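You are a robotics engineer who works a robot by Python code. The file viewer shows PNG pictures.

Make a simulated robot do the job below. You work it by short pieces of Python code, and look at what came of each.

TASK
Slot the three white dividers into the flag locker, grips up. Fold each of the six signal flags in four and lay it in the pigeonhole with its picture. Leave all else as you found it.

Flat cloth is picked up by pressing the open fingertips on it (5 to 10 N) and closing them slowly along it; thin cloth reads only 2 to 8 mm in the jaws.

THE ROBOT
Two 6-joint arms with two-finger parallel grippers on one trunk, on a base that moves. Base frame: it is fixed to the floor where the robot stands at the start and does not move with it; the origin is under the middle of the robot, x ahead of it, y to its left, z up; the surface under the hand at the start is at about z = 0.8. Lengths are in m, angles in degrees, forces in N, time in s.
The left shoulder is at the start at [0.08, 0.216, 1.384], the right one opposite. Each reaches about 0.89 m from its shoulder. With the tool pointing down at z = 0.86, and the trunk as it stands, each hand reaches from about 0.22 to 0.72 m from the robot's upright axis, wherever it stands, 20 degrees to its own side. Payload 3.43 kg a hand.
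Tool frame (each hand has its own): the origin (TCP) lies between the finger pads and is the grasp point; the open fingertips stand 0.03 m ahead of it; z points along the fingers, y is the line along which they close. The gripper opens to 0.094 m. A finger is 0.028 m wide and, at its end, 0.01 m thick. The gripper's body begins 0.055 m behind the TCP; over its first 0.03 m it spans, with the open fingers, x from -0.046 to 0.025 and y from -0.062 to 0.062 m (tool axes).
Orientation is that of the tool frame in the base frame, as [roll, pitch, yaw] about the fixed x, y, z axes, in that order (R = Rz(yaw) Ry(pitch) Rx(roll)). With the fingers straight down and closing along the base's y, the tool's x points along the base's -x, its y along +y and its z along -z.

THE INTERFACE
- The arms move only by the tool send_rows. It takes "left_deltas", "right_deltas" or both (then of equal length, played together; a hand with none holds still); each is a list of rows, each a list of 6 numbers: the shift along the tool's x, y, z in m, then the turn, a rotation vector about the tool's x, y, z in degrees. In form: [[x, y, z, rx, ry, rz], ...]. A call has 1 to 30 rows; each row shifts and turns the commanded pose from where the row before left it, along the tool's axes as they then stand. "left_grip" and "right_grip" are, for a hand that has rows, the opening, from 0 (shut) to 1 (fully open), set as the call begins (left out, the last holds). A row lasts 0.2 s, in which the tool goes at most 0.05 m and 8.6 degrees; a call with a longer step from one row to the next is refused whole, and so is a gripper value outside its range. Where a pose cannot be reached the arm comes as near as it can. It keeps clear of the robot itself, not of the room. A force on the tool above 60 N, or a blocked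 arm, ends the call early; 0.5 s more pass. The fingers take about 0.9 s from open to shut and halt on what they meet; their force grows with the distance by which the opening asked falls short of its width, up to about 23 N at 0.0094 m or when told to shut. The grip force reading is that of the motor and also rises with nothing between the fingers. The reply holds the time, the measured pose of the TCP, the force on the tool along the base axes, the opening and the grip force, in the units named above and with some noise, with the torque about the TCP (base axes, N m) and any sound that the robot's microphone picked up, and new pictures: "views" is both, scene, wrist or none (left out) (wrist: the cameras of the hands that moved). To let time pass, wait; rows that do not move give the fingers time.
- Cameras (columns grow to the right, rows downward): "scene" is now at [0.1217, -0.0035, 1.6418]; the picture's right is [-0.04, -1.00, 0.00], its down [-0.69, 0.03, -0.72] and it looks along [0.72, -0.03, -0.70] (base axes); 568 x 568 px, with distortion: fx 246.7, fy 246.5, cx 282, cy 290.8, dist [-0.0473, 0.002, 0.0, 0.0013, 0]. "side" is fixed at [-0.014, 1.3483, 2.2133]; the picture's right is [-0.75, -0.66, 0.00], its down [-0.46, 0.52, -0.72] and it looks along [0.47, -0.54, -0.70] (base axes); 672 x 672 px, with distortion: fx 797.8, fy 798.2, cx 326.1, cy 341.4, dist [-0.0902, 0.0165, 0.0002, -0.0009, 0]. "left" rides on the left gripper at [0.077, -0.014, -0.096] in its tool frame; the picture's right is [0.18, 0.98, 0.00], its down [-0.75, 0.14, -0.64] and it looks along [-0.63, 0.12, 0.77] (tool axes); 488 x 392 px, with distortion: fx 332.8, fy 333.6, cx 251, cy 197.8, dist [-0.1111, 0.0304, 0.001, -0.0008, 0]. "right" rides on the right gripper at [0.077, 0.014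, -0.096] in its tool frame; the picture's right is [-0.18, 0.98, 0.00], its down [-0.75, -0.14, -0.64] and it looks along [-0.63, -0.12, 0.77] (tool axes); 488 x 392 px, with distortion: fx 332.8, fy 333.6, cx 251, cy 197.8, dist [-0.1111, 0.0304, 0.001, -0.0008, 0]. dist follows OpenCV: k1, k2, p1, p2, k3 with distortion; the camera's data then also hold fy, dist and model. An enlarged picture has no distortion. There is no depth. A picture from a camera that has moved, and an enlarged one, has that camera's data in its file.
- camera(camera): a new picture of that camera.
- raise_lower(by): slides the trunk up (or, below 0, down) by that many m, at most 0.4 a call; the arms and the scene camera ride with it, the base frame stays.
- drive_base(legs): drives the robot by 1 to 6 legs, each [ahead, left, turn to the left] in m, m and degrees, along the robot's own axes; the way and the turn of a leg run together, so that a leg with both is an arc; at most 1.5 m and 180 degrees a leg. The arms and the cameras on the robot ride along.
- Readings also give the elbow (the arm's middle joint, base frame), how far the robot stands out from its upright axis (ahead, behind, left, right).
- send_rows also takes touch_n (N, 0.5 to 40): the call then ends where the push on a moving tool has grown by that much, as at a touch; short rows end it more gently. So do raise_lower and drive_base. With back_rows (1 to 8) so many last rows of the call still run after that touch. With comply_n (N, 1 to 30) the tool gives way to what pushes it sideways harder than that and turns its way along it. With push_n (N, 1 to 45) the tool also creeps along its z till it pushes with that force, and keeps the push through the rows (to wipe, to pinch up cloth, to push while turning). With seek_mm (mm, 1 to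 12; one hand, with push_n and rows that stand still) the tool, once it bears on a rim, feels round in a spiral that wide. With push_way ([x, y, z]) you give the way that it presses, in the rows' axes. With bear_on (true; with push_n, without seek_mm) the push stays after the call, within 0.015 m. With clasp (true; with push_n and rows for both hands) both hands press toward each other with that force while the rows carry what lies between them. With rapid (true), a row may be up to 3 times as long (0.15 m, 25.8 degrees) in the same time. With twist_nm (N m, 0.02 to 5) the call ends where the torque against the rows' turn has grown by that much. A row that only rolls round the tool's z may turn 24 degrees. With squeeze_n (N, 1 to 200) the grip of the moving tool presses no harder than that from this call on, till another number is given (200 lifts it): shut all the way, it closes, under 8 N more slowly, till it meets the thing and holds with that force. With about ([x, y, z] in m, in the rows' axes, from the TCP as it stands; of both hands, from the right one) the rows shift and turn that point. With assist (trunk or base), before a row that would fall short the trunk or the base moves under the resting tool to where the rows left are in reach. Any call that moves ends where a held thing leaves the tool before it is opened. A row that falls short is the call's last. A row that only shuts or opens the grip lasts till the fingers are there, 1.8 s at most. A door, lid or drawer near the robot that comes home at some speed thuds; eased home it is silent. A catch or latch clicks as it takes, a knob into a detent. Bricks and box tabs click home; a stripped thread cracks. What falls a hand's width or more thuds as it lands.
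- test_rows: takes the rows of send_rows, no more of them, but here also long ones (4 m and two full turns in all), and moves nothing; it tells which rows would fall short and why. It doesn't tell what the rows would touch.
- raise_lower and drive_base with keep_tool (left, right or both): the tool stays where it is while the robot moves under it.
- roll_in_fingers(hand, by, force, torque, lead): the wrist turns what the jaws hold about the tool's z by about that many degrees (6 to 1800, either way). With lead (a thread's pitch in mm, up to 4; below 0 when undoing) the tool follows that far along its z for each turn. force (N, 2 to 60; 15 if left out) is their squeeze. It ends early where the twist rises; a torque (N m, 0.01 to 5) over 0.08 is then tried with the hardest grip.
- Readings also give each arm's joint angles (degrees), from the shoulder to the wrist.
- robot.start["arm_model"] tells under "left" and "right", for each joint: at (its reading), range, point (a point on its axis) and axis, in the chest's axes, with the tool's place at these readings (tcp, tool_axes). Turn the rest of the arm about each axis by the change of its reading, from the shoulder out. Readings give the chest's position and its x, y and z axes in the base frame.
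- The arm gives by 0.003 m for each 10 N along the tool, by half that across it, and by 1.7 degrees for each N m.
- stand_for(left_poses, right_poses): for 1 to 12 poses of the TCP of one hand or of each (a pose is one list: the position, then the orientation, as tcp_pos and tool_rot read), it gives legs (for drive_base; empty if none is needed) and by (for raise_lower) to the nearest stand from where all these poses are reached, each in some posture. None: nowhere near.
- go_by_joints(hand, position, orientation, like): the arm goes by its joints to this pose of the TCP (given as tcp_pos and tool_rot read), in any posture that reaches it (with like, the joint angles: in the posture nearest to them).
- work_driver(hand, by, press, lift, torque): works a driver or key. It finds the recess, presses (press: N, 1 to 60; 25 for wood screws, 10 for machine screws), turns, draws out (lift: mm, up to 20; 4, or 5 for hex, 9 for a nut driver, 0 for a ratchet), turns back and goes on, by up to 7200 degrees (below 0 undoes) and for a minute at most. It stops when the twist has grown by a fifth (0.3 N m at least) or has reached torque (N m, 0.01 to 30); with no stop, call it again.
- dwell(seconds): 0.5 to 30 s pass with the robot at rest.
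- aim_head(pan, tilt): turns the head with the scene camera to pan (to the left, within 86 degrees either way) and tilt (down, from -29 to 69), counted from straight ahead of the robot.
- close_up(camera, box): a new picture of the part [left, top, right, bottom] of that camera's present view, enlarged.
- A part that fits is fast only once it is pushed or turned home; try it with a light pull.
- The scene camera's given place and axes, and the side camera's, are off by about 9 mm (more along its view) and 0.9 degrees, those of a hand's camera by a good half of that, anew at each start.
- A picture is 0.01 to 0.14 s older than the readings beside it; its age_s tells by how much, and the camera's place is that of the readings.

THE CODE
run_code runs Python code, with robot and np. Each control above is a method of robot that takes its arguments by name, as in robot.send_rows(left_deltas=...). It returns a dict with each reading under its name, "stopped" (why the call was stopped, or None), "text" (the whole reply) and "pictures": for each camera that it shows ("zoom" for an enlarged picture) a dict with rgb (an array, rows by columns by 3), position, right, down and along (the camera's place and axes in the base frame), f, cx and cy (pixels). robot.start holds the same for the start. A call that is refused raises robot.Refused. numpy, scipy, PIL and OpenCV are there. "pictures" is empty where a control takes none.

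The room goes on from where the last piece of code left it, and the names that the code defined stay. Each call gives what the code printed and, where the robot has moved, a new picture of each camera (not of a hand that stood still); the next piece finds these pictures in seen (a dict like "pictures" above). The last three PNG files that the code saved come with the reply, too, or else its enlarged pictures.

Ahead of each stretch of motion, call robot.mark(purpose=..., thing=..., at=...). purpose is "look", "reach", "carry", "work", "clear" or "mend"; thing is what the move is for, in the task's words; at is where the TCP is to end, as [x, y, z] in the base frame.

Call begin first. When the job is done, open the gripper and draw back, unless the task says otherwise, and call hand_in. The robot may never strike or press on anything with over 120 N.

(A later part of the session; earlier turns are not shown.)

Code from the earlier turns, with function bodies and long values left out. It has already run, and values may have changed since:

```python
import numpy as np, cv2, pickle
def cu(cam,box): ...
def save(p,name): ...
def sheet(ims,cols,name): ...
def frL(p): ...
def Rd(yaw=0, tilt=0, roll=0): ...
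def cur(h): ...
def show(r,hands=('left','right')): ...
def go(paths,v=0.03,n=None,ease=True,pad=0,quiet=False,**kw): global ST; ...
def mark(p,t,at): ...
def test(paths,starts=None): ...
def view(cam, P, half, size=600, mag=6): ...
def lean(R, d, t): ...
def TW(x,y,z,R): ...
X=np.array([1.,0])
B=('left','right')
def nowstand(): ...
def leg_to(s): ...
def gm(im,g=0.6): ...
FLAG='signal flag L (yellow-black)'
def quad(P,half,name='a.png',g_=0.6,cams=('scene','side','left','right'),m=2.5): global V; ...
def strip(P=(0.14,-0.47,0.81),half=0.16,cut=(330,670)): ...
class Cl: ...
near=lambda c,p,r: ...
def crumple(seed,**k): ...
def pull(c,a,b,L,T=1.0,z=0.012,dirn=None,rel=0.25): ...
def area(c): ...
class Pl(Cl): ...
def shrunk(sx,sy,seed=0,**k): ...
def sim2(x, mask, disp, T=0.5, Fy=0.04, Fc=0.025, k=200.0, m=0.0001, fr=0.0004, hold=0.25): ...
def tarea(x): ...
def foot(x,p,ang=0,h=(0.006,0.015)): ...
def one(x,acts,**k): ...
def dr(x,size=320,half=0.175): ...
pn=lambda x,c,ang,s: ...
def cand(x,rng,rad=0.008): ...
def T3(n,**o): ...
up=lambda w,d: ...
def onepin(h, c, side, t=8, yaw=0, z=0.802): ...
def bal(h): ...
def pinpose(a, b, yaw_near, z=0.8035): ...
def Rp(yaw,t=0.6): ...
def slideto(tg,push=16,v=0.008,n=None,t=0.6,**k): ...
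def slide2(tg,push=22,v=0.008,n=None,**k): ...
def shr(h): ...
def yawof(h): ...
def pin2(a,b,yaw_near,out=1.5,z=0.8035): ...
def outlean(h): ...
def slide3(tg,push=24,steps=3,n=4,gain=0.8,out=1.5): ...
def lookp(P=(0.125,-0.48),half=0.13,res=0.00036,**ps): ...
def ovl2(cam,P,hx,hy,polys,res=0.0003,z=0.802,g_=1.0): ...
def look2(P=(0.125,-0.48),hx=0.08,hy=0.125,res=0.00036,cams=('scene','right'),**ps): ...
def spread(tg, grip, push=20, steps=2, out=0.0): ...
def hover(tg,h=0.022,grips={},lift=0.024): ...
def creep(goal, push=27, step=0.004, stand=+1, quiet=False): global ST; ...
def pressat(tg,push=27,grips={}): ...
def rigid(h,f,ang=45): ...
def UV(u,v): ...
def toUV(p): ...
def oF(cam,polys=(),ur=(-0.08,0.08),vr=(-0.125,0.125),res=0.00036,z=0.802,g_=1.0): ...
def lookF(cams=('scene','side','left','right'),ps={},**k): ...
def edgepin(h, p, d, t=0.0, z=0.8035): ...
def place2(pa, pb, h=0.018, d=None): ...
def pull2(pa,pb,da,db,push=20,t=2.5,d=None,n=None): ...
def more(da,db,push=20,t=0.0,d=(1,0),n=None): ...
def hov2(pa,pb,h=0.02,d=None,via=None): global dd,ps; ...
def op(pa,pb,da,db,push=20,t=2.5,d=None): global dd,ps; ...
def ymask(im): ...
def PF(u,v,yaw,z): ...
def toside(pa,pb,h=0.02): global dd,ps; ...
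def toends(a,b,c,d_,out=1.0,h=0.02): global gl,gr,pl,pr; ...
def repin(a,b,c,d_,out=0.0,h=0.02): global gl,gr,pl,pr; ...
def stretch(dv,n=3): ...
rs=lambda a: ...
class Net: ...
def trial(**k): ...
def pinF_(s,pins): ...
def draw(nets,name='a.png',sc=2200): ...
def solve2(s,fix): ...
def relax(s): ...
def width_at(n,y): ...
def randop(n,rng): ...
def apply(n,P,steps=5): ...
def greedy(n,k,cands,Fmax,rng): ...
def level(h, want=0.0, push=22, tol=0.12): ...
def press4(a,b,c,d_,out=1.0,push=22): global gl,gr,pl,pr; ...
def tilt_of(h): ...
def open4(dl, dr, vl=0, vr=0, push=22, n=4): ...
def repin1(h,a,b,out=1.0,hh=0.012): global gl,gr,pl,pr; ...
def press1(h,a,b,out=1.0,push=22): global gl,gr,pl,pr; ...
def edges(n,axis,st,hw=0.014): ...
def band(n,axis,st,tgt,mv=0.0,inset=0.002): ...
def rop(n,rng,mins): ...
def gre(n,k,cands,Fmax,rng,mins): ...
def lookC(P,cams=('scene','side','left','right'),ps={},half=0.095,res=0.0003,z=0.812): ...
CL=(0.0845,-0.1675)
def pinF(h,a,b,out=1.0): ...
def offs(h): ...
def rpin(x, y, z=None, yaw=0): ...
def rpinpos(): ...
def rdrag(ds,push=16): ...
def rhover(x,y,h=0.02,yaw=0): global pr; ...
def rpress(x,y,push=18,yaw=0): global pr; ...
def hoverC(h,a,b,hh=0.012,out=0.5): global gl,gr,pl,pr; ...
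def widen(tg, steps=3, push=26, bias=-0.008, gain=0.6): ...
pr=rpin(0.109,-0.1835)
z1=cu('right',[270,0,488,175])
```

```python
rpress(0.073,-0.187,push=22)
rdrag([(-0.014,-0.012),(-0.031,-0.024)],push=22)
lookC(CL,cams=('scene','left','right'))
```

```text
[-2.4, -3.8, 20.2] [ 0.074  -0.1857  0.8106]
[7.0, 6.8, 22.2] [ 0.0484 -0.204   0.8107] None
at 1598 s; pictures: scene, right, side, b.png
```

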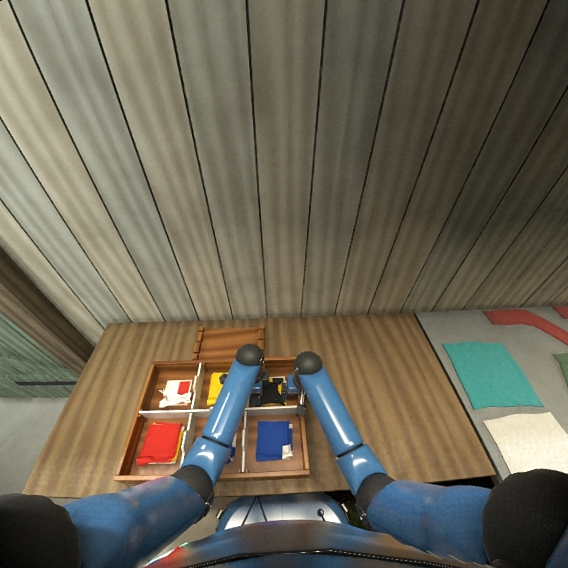

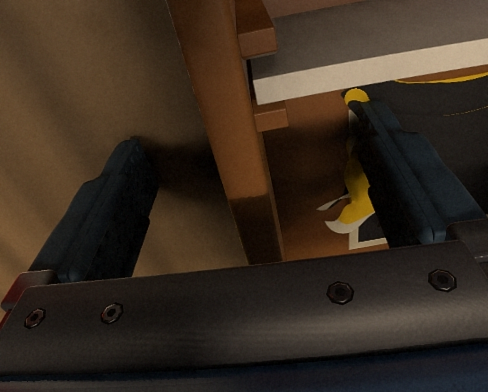

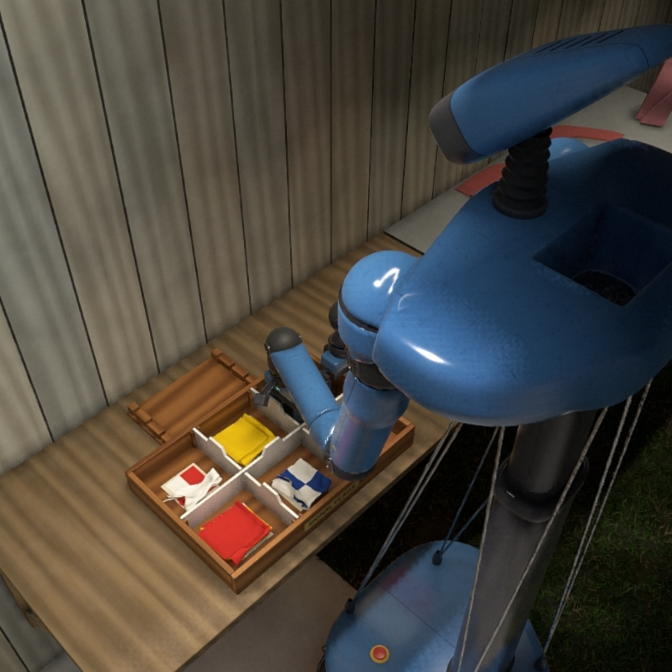

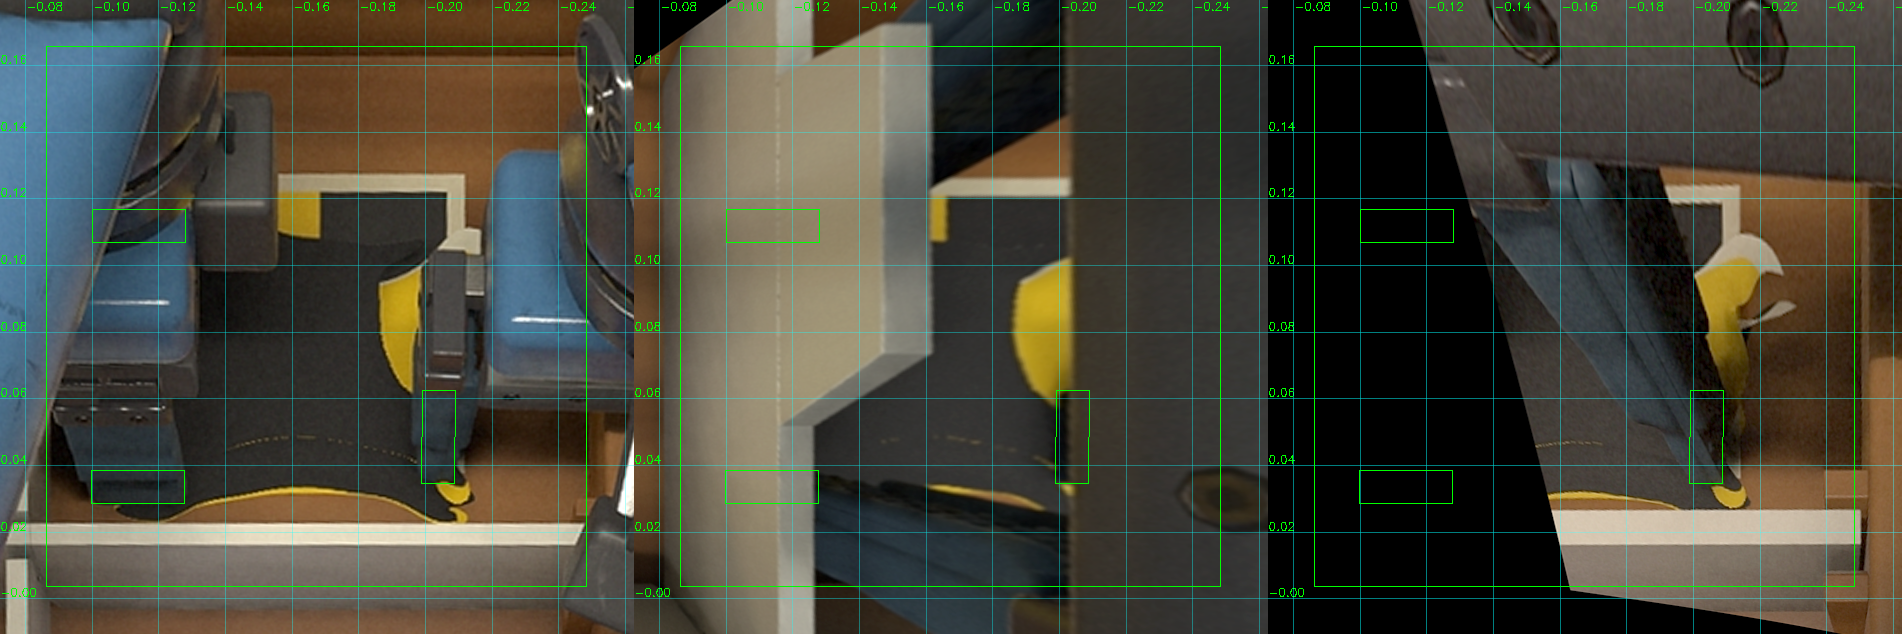

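```python
rhover(0.1,-0.228,h=0.035)
lookC(CL,ps={'right':pr},cams=('scene','left','right'))
P=frL([0.095,-0.2,0.812]); sheet([gm(view('scene',P,0.05,700,6)['rgb'],0.55),gm(view('right',P,0.05,700,2)['rgb'],0.5)],2,'a.png')
```

```text
at 1601 s; pictures: scene, right, side, b.png, a.png
```

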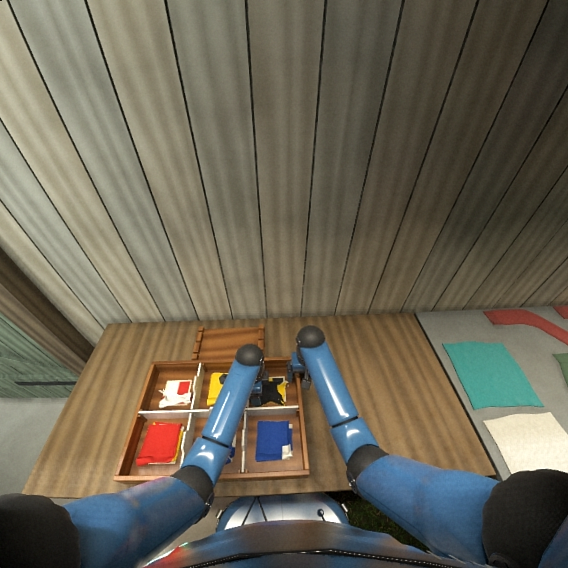

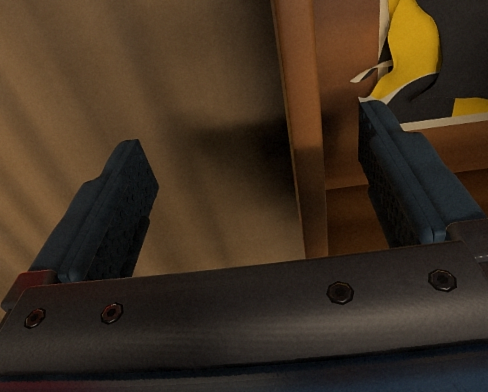

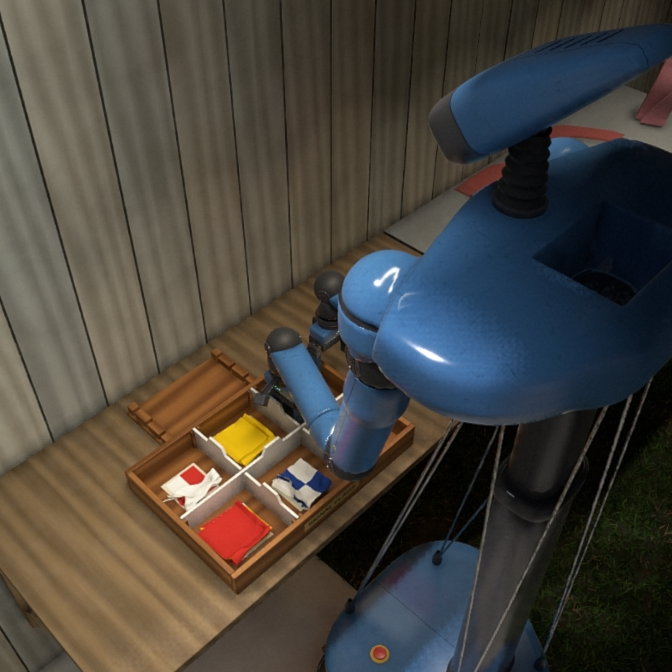

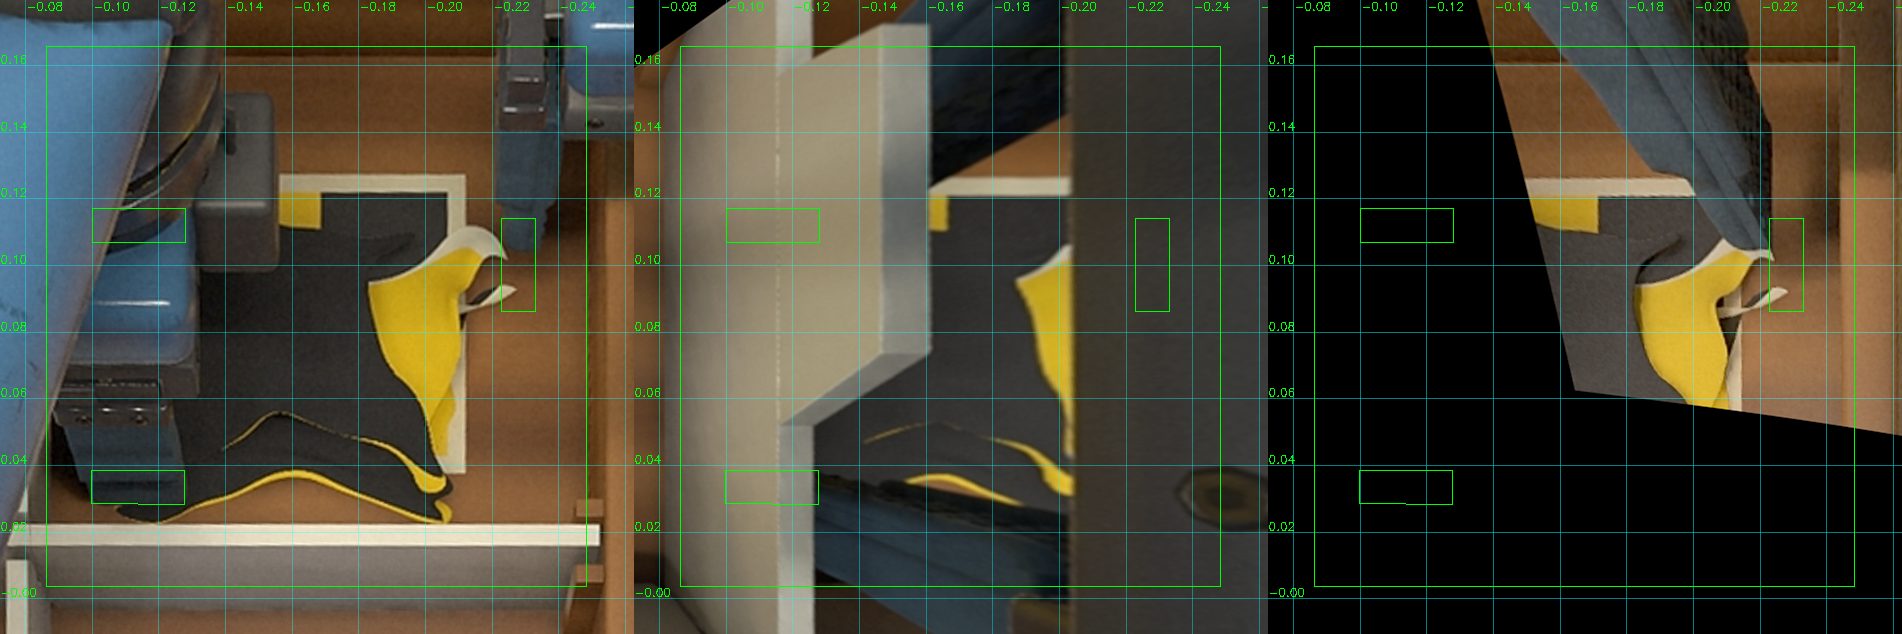

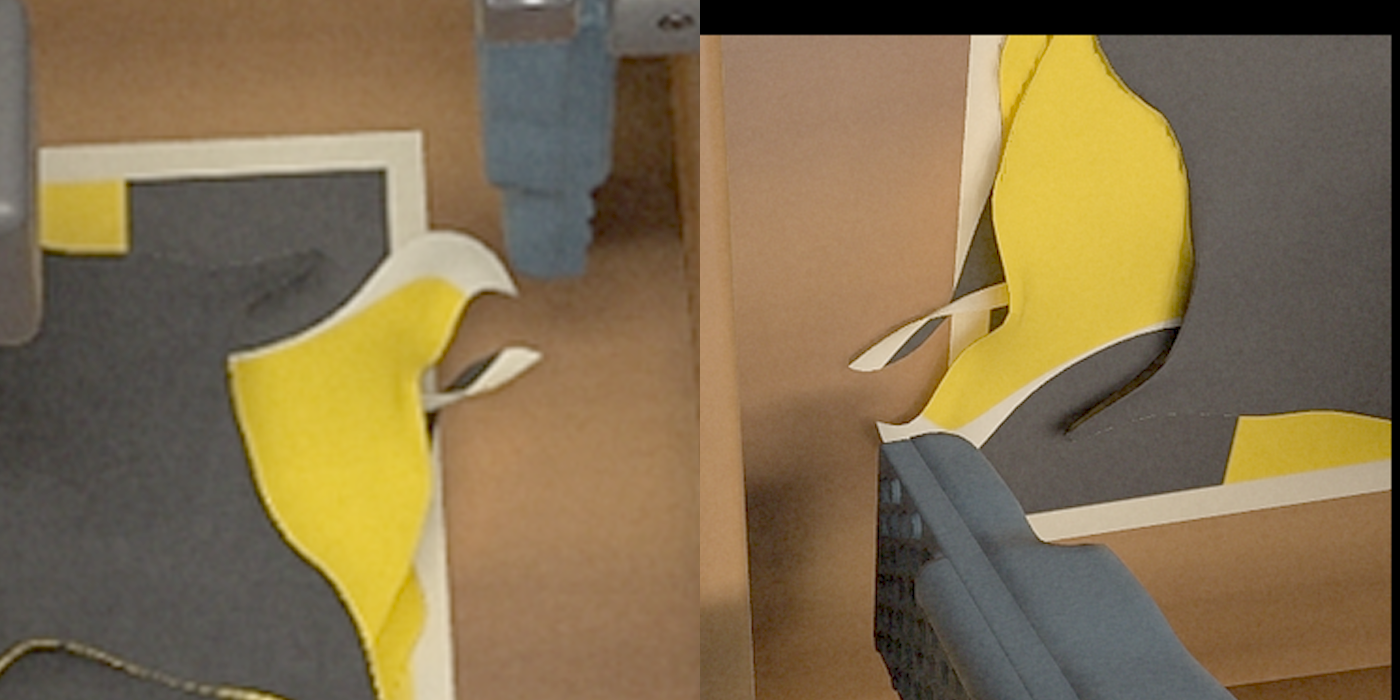

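```python
rpress(0.098,-0.2235,push=14)
rdrag([(0.004,0.006),(0.011,0.016)],push=14)
mark('clear',FLAG,[0.085,-0.25,0.925])
go({h:[(cur(h)[0]+[0,0,0.028],cur(h)[1])] for h in B},v=0.01,quiet=True)
wl=[TW(0.075,-0.114,0.875,lean(Rd(-90),X,1)),TW(0.068,-0.10,0.90,lean(Rd(-90),X,3)),TW(0.06,-0.06,0.905,lean(Rd(-90),X,4))]
wr=[TW(0.105,-0.262,0.872,lean(Rd(0),X,1)),TW(0.09,-0.275,0.895,lean(Rd(35),X,3)),TW(0.06,-0.29,0.905,lean(Rd(90),X,5))]
r=test({'left':wl,'right':wr})
if r['text'].startswith('every'):
    go({'left':wl,'right':wr},v=0.03,left_grip=0.25,right_grip=0.4)
    lookC(CL,cams=('scene','left','right'))
```

```text
[0.2, -2.9, 12.7] [ 0.098  -0.223   0.8098]
[-1.2, -2.1, 11.6] [ 0.1092 -0.2072  0.8097] None
every row is in reach
t=1611.0 stop=None H=1.396 base=[0.3898, 0.4618, -3.4]
 left L=[ 0.0582 -0.0606  0.9347] rot=[176.2, 0.0, 87.1] F=[0.2, 0.9, -1.9] gap=0.0232 gf=0.0 J=[-14.2, 4.3, 0.0, 111.0, -1.0, -111.6, -75.8]
 right L=[ 0.0568 -0.2899  0.9343] rot=[-175.1, 0.2, -93.2] F=[4.5, -1.0, 1.3] gap=0.0380 gf=0.1 J=[-17.6, 4.5, 0.0, 110.7, -1.4, -110.4, -73.0]
left joints allow a turn about the tool's z of: [90.0, -240.0]
right joints allow a turn about the tool's z of: [240.0, -100.0]
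at 1611 s; pictures: scene, right, left, side, b.png
```

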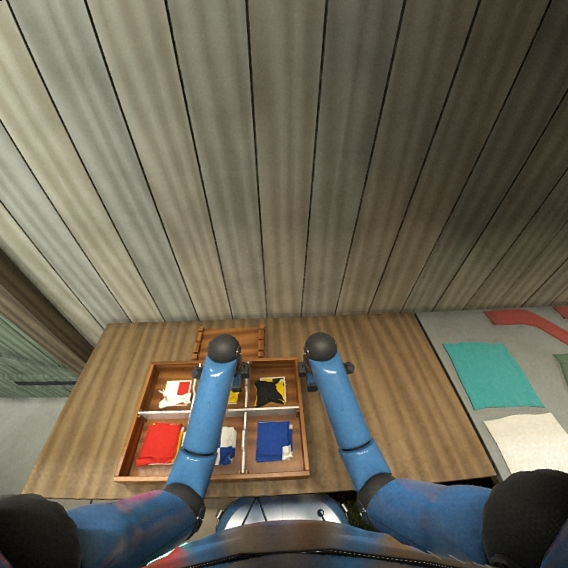

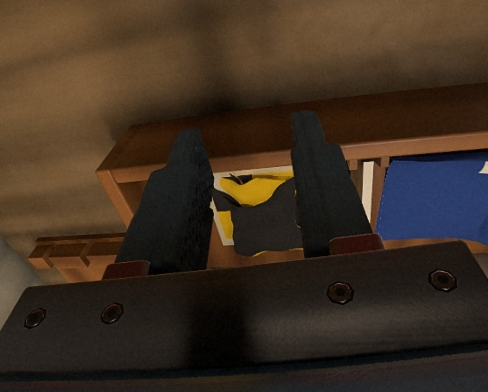

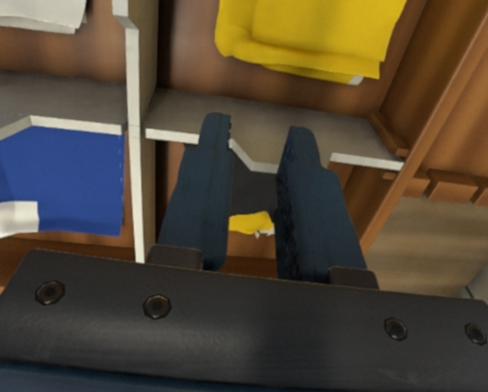

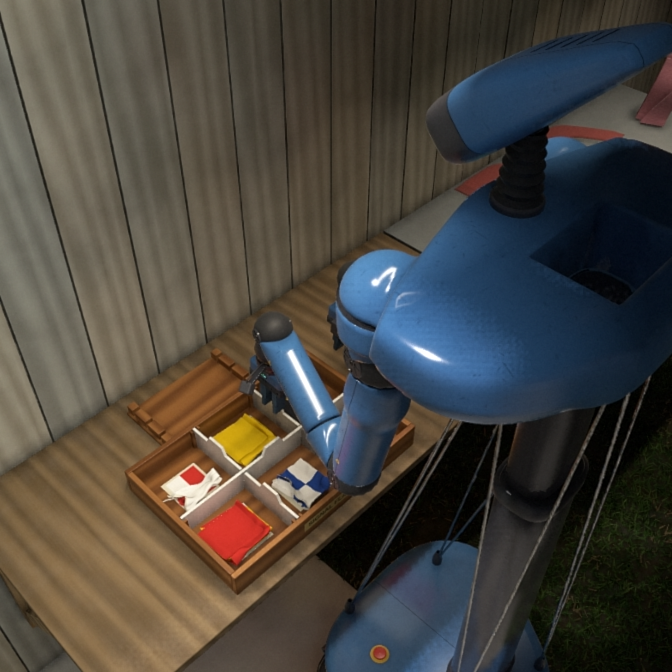

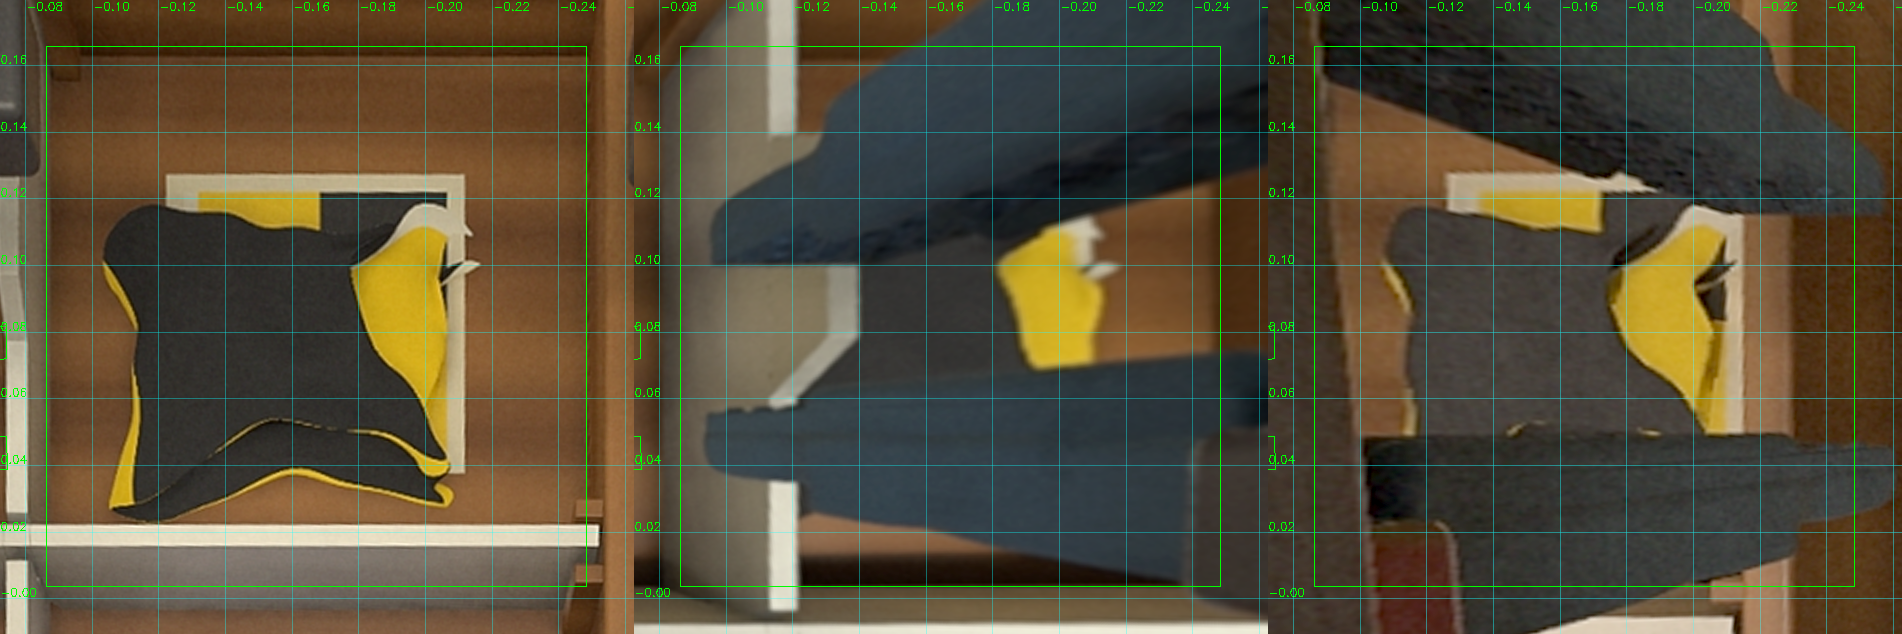

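```python
FLAG='signal flag H'; CH=(0.0845,0.1675)
mark('mend',FLAG,[0.06,0.275,0.935])
leg=leg_to((-0.391,0.16,-0.3)); print(leg)
ST=robot.drive_base(legs=[leg]); show(ST); print(nowstand())
lookC(CH)
P=frL([0.06,0.16,0.812]); sheet([gm(view(c,P,0.08,700,m)['rgb'],1.3) for c,m in(('scene',6),('side',6))],2,'a.png')
```

```text
[-0.0012687764080181944, 0.34427477157749853, -0.015757519945061638]
t=1614.0 stop=None H=1.396 base=[0.4084, 0.8171, -3.0]
 left L=[0.0567 0.2974 0.9344] rot=[176.3, 0.0, 87.3] F=[-0.6, 1.6, -1.9] gap=0.0232 gf=0.0 J=[-14.2, 4.3, 0.0, 111.0, -1.1, -111.6, -75.8]
 right L=[0.0565 0.0676 0.9344] rot=[-175.1, 0.1, -93.1] F=[0.6, -1.0, 0.2] gap=0.0380 gf=0.0 J=[-17.6, 4.5, 0.0, 110.6, -1.4, -110.4, -73.0]
(np.float64(-0.39220561337228826), np.float64(0.17200818649770055), np.float64(0.11575751994506156), np.float64(1.3957999999999997))
at 1614 s; pictures: scene, right, left, side, b.png, a.png
```

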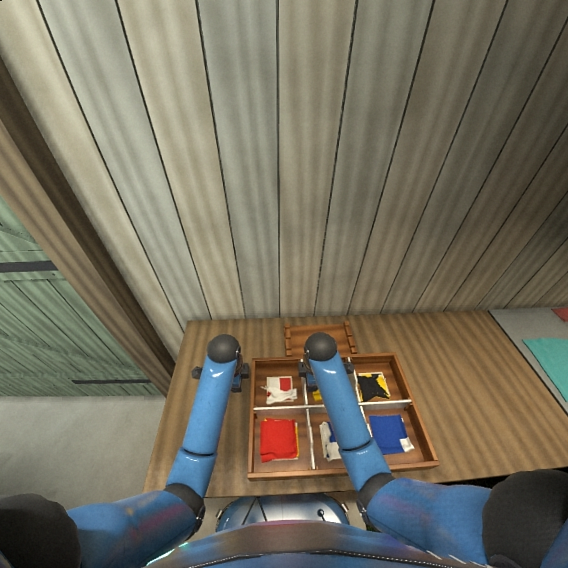

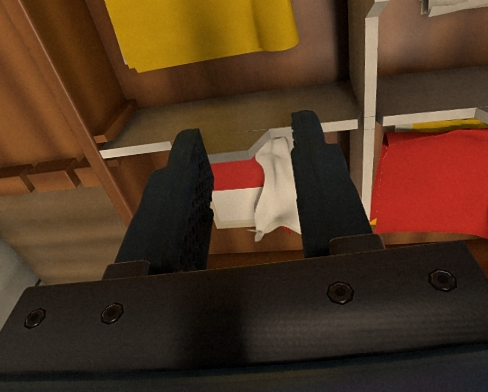

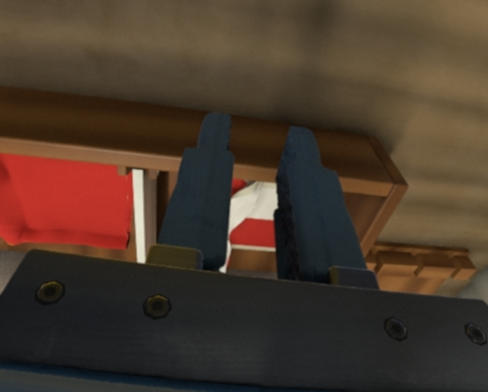

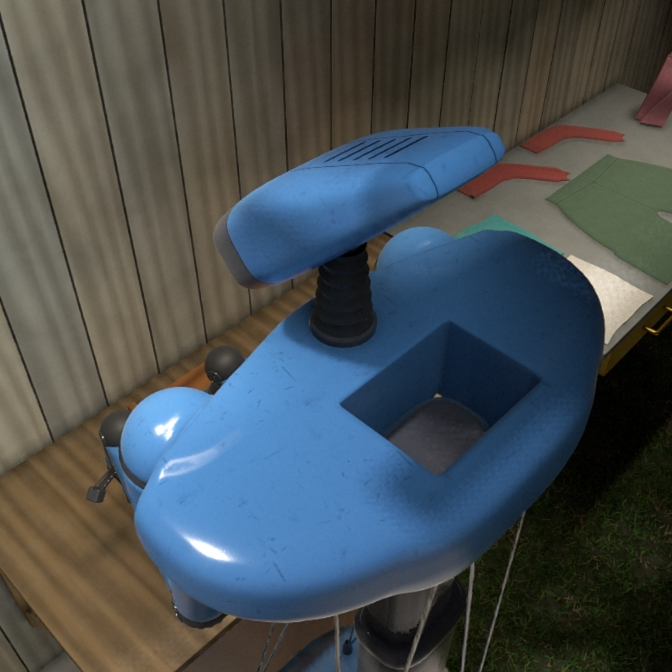

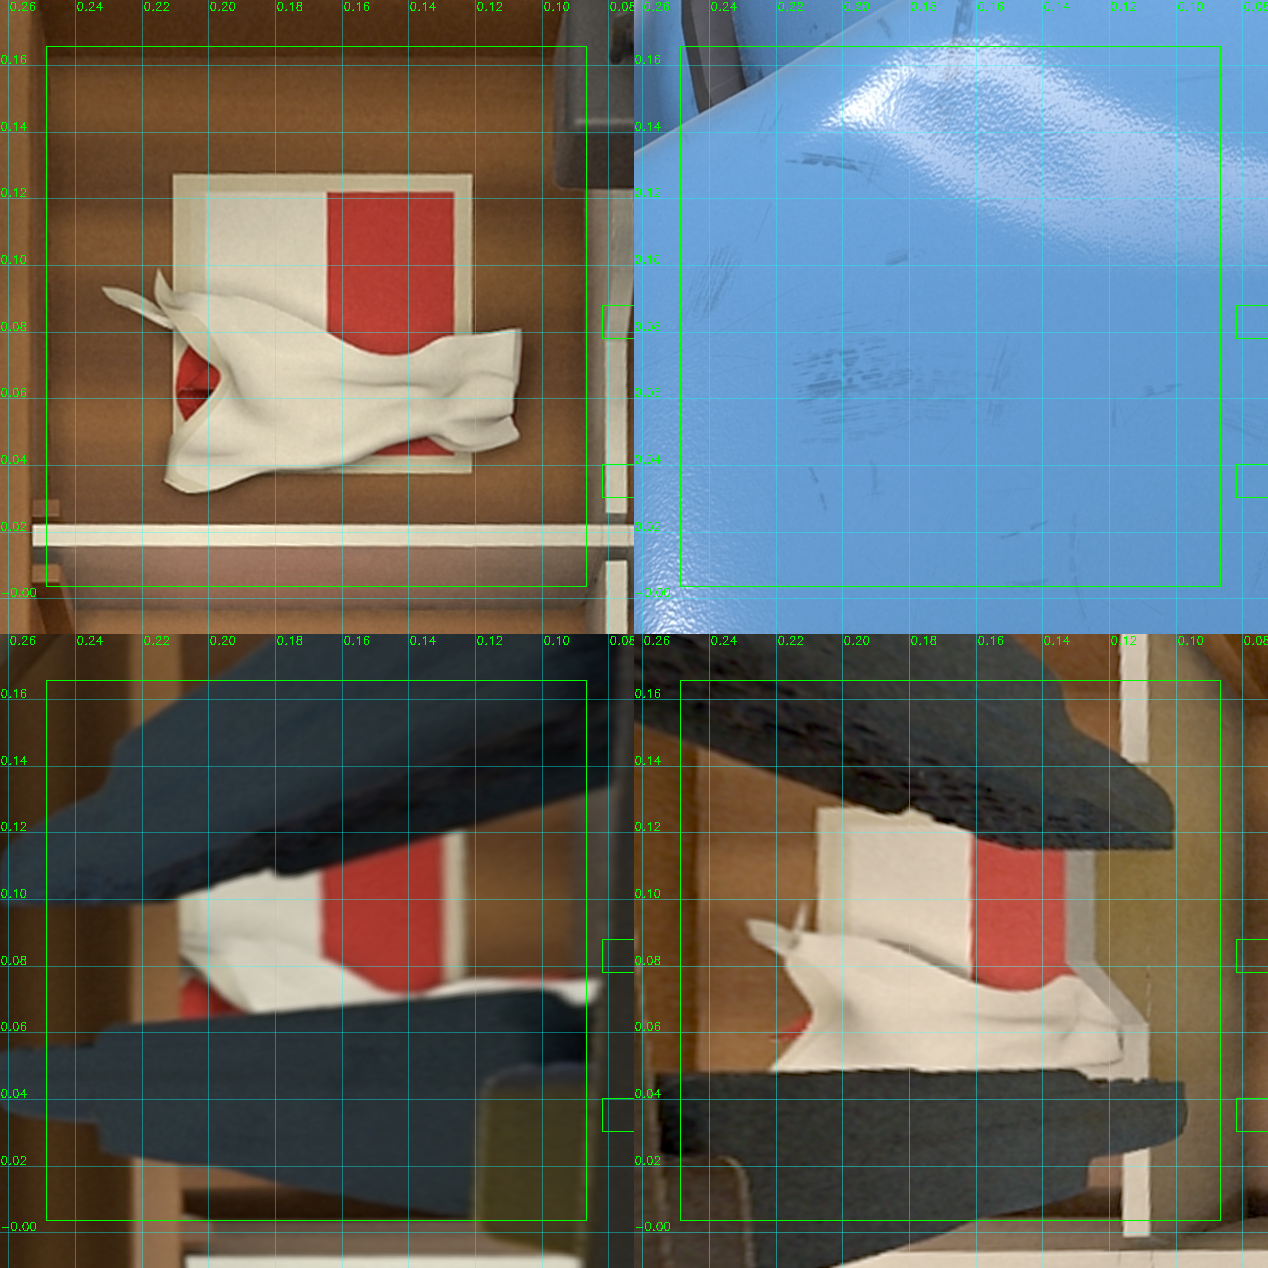

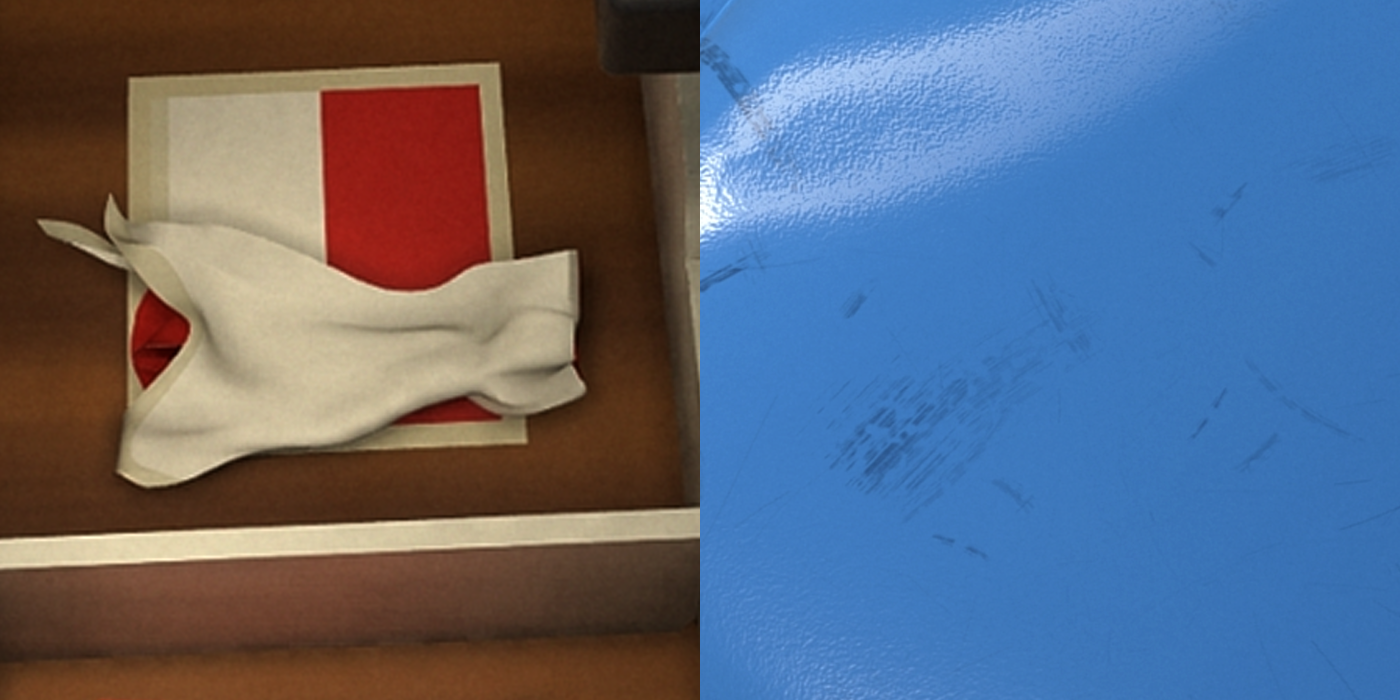

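```python
wl=[TW(0.06,0.26,0.90,lean(Rd(-90),X,3)),TW(0.06,0.225,0.885,lean(Rd(-90),X,1)),TW(0.06,0.221,0.858,Rd(-90))]
wr=[TW(0.06,0.10,0.903,lean(Rd(90),X,3)),TW(0.06,0.112,0.892,lean(Rd(90),X,1)),TW(0.06,0.112,0.872,Rd(90))]
r=test({'left':wl,'right':wr})
if r['text'].startswith('every'):
    mark('mend',FLAG,[0.06,0.215,0.845])
    go({'left':wl,'right':wr},v=0.02,left_grip=0.62,right_grip=0.5)
    lookC(CH,cams=('scene','left','right'))
    sheet([gm(cv2.resize(robot.camera(camera=c)['pictures'][c]['rgb'],(976,784),interpolation=cv2.INTER_CUBIC),0.75) for c in('left','right')],2,'a.png')
```

```text
every row is in reach
t=1616.5 stop=None H=1.396 base=[0.4083, 0.8169, -3.1]
 left L=[0.0601 0.2206 0.8887] rot=[-179.9, -0.2, 86.9] F=[0.6, 1.0, -2.5] gap=0.0582 gf=0.1 J=[-24.0, 8.9, 0.0, 96.8, -0.2, -105.9, -66.0]
 right L=[0.0594 0.1108 0.9024] rot=[-179.7, 0.0, -93.2] F=[1.1, -1.5, 1.5] gap=0.0470 gf=0.0 J=[-22.9, 8.4, 0.0, 100.0, -0.1, -108.1, -67.2]
left joints allow a turn about the tool's z of: [100.0, -230.0]
right joints allow a turn about the tool's z of: [140.0, -100.0]
at 1617 s; pictures: scene, right, left, side, b.png, a.png
```

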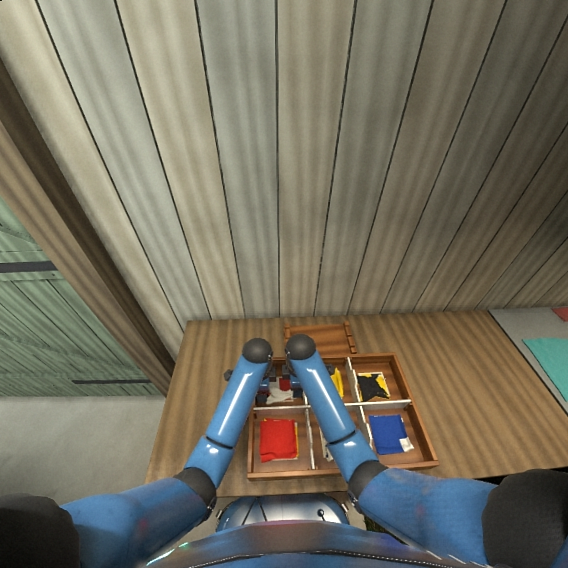

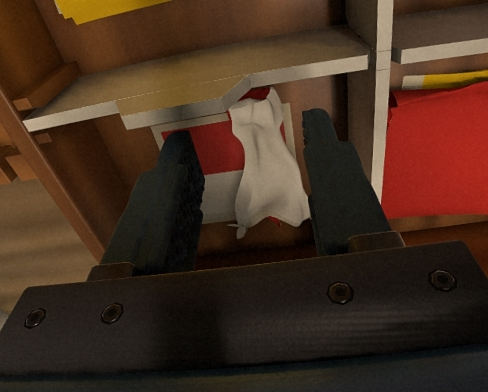

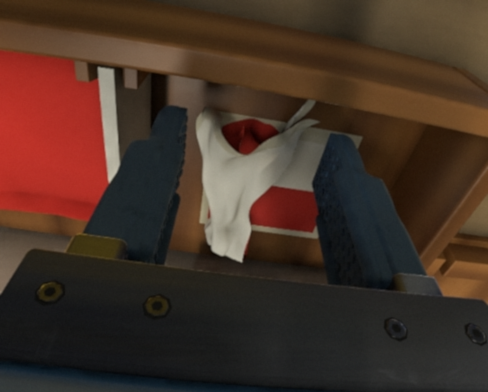

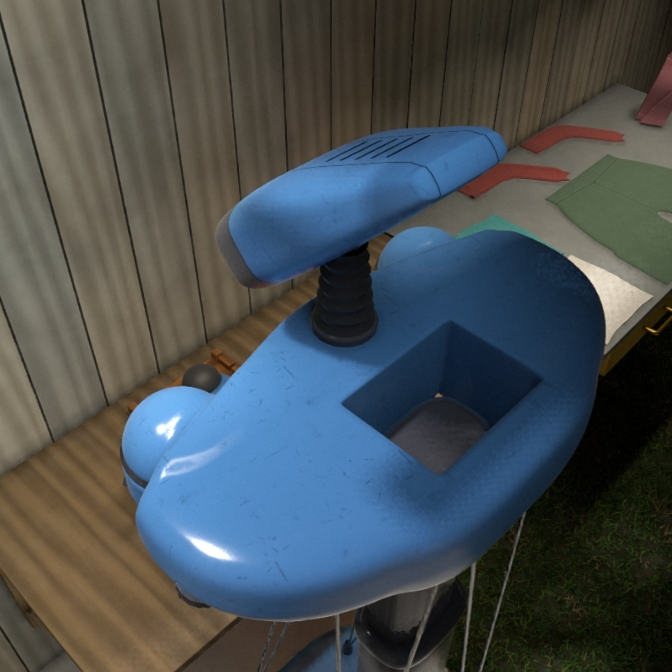

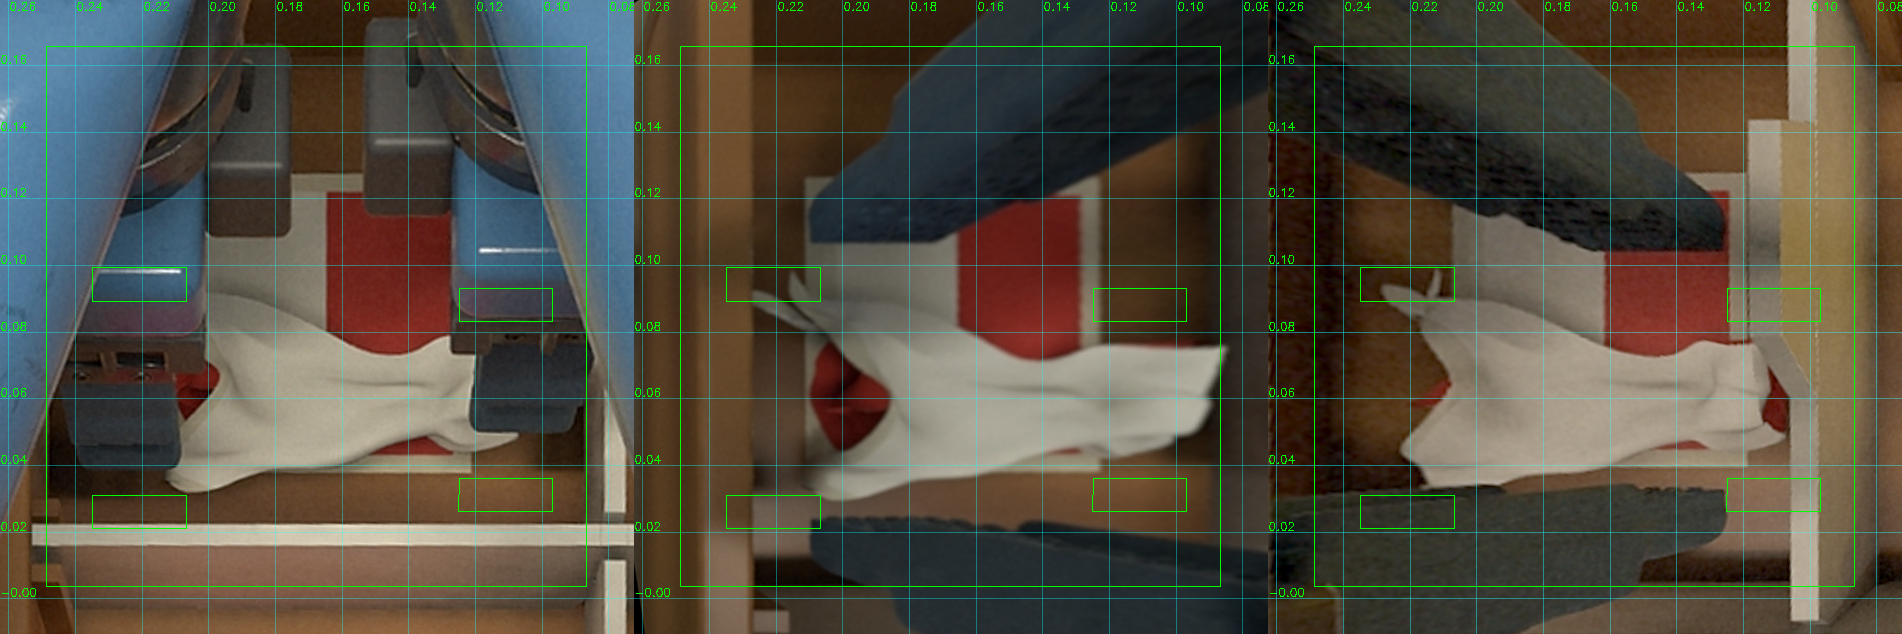

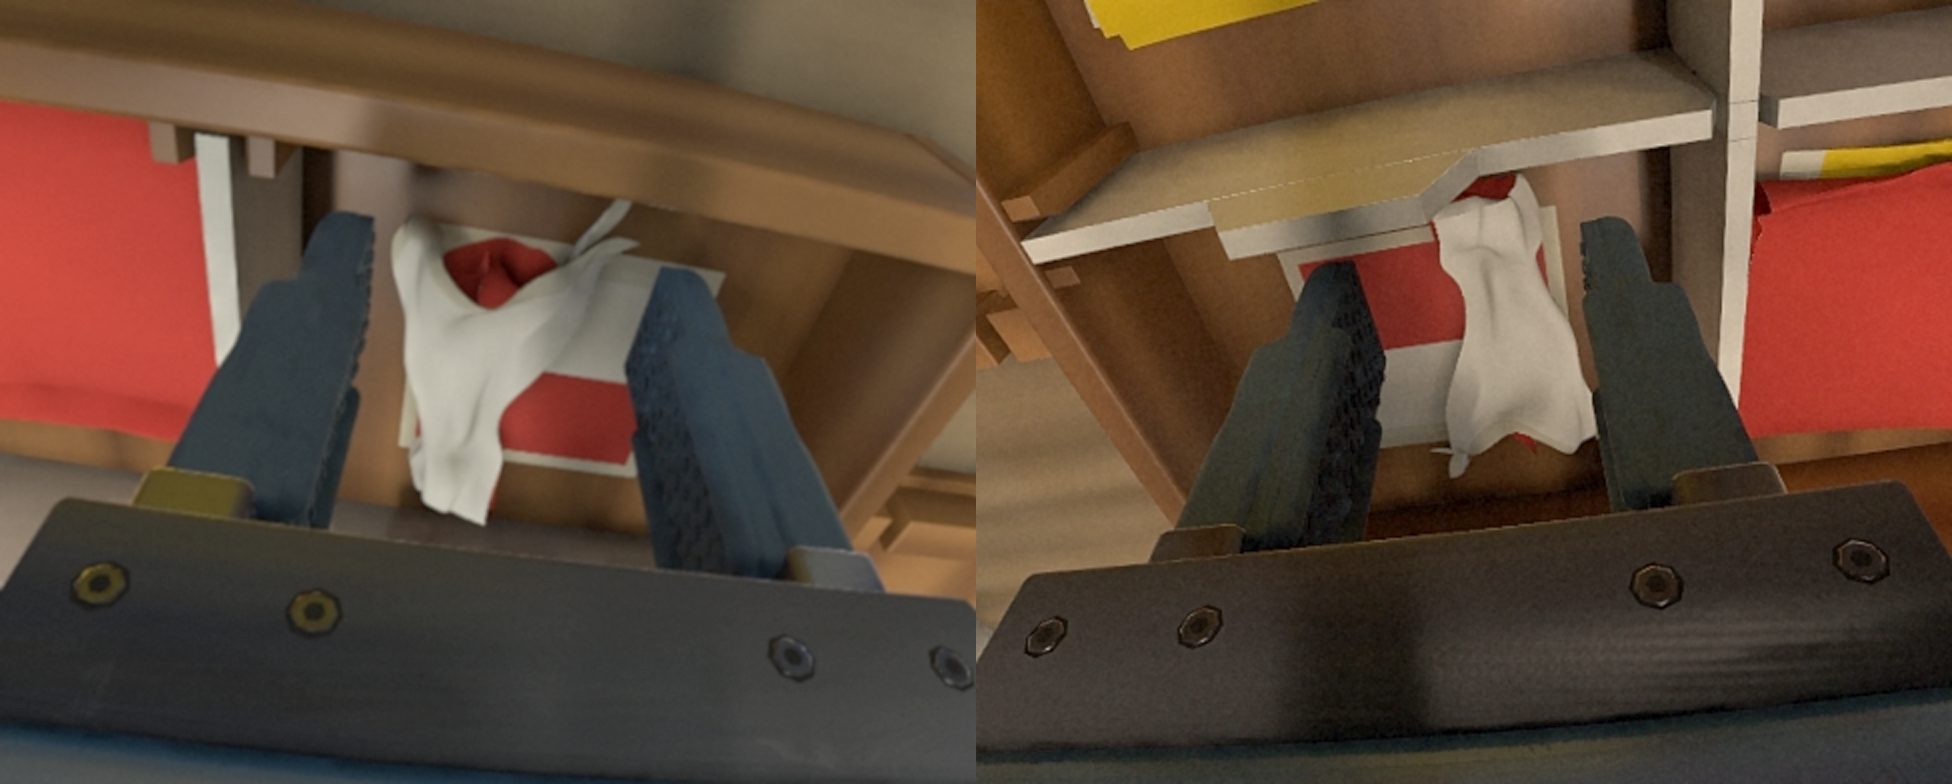

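```python
a=cu('left',[185,85,335,205])['rgb']; b=cu('right',[205,75,325,171])['rgb']; c=cu('right',[215,165,325,253])['rgb']; d=cu('left',[180,180,290,268])['rgb']
sheet([gm(cv2.resize(x,(854,686),interpolation=cv2.INTER_CUBIC),0.6) for x in(a,b,c,d)],2,'a.png')
```

```text
at 1617 s; pictures: a.png
```

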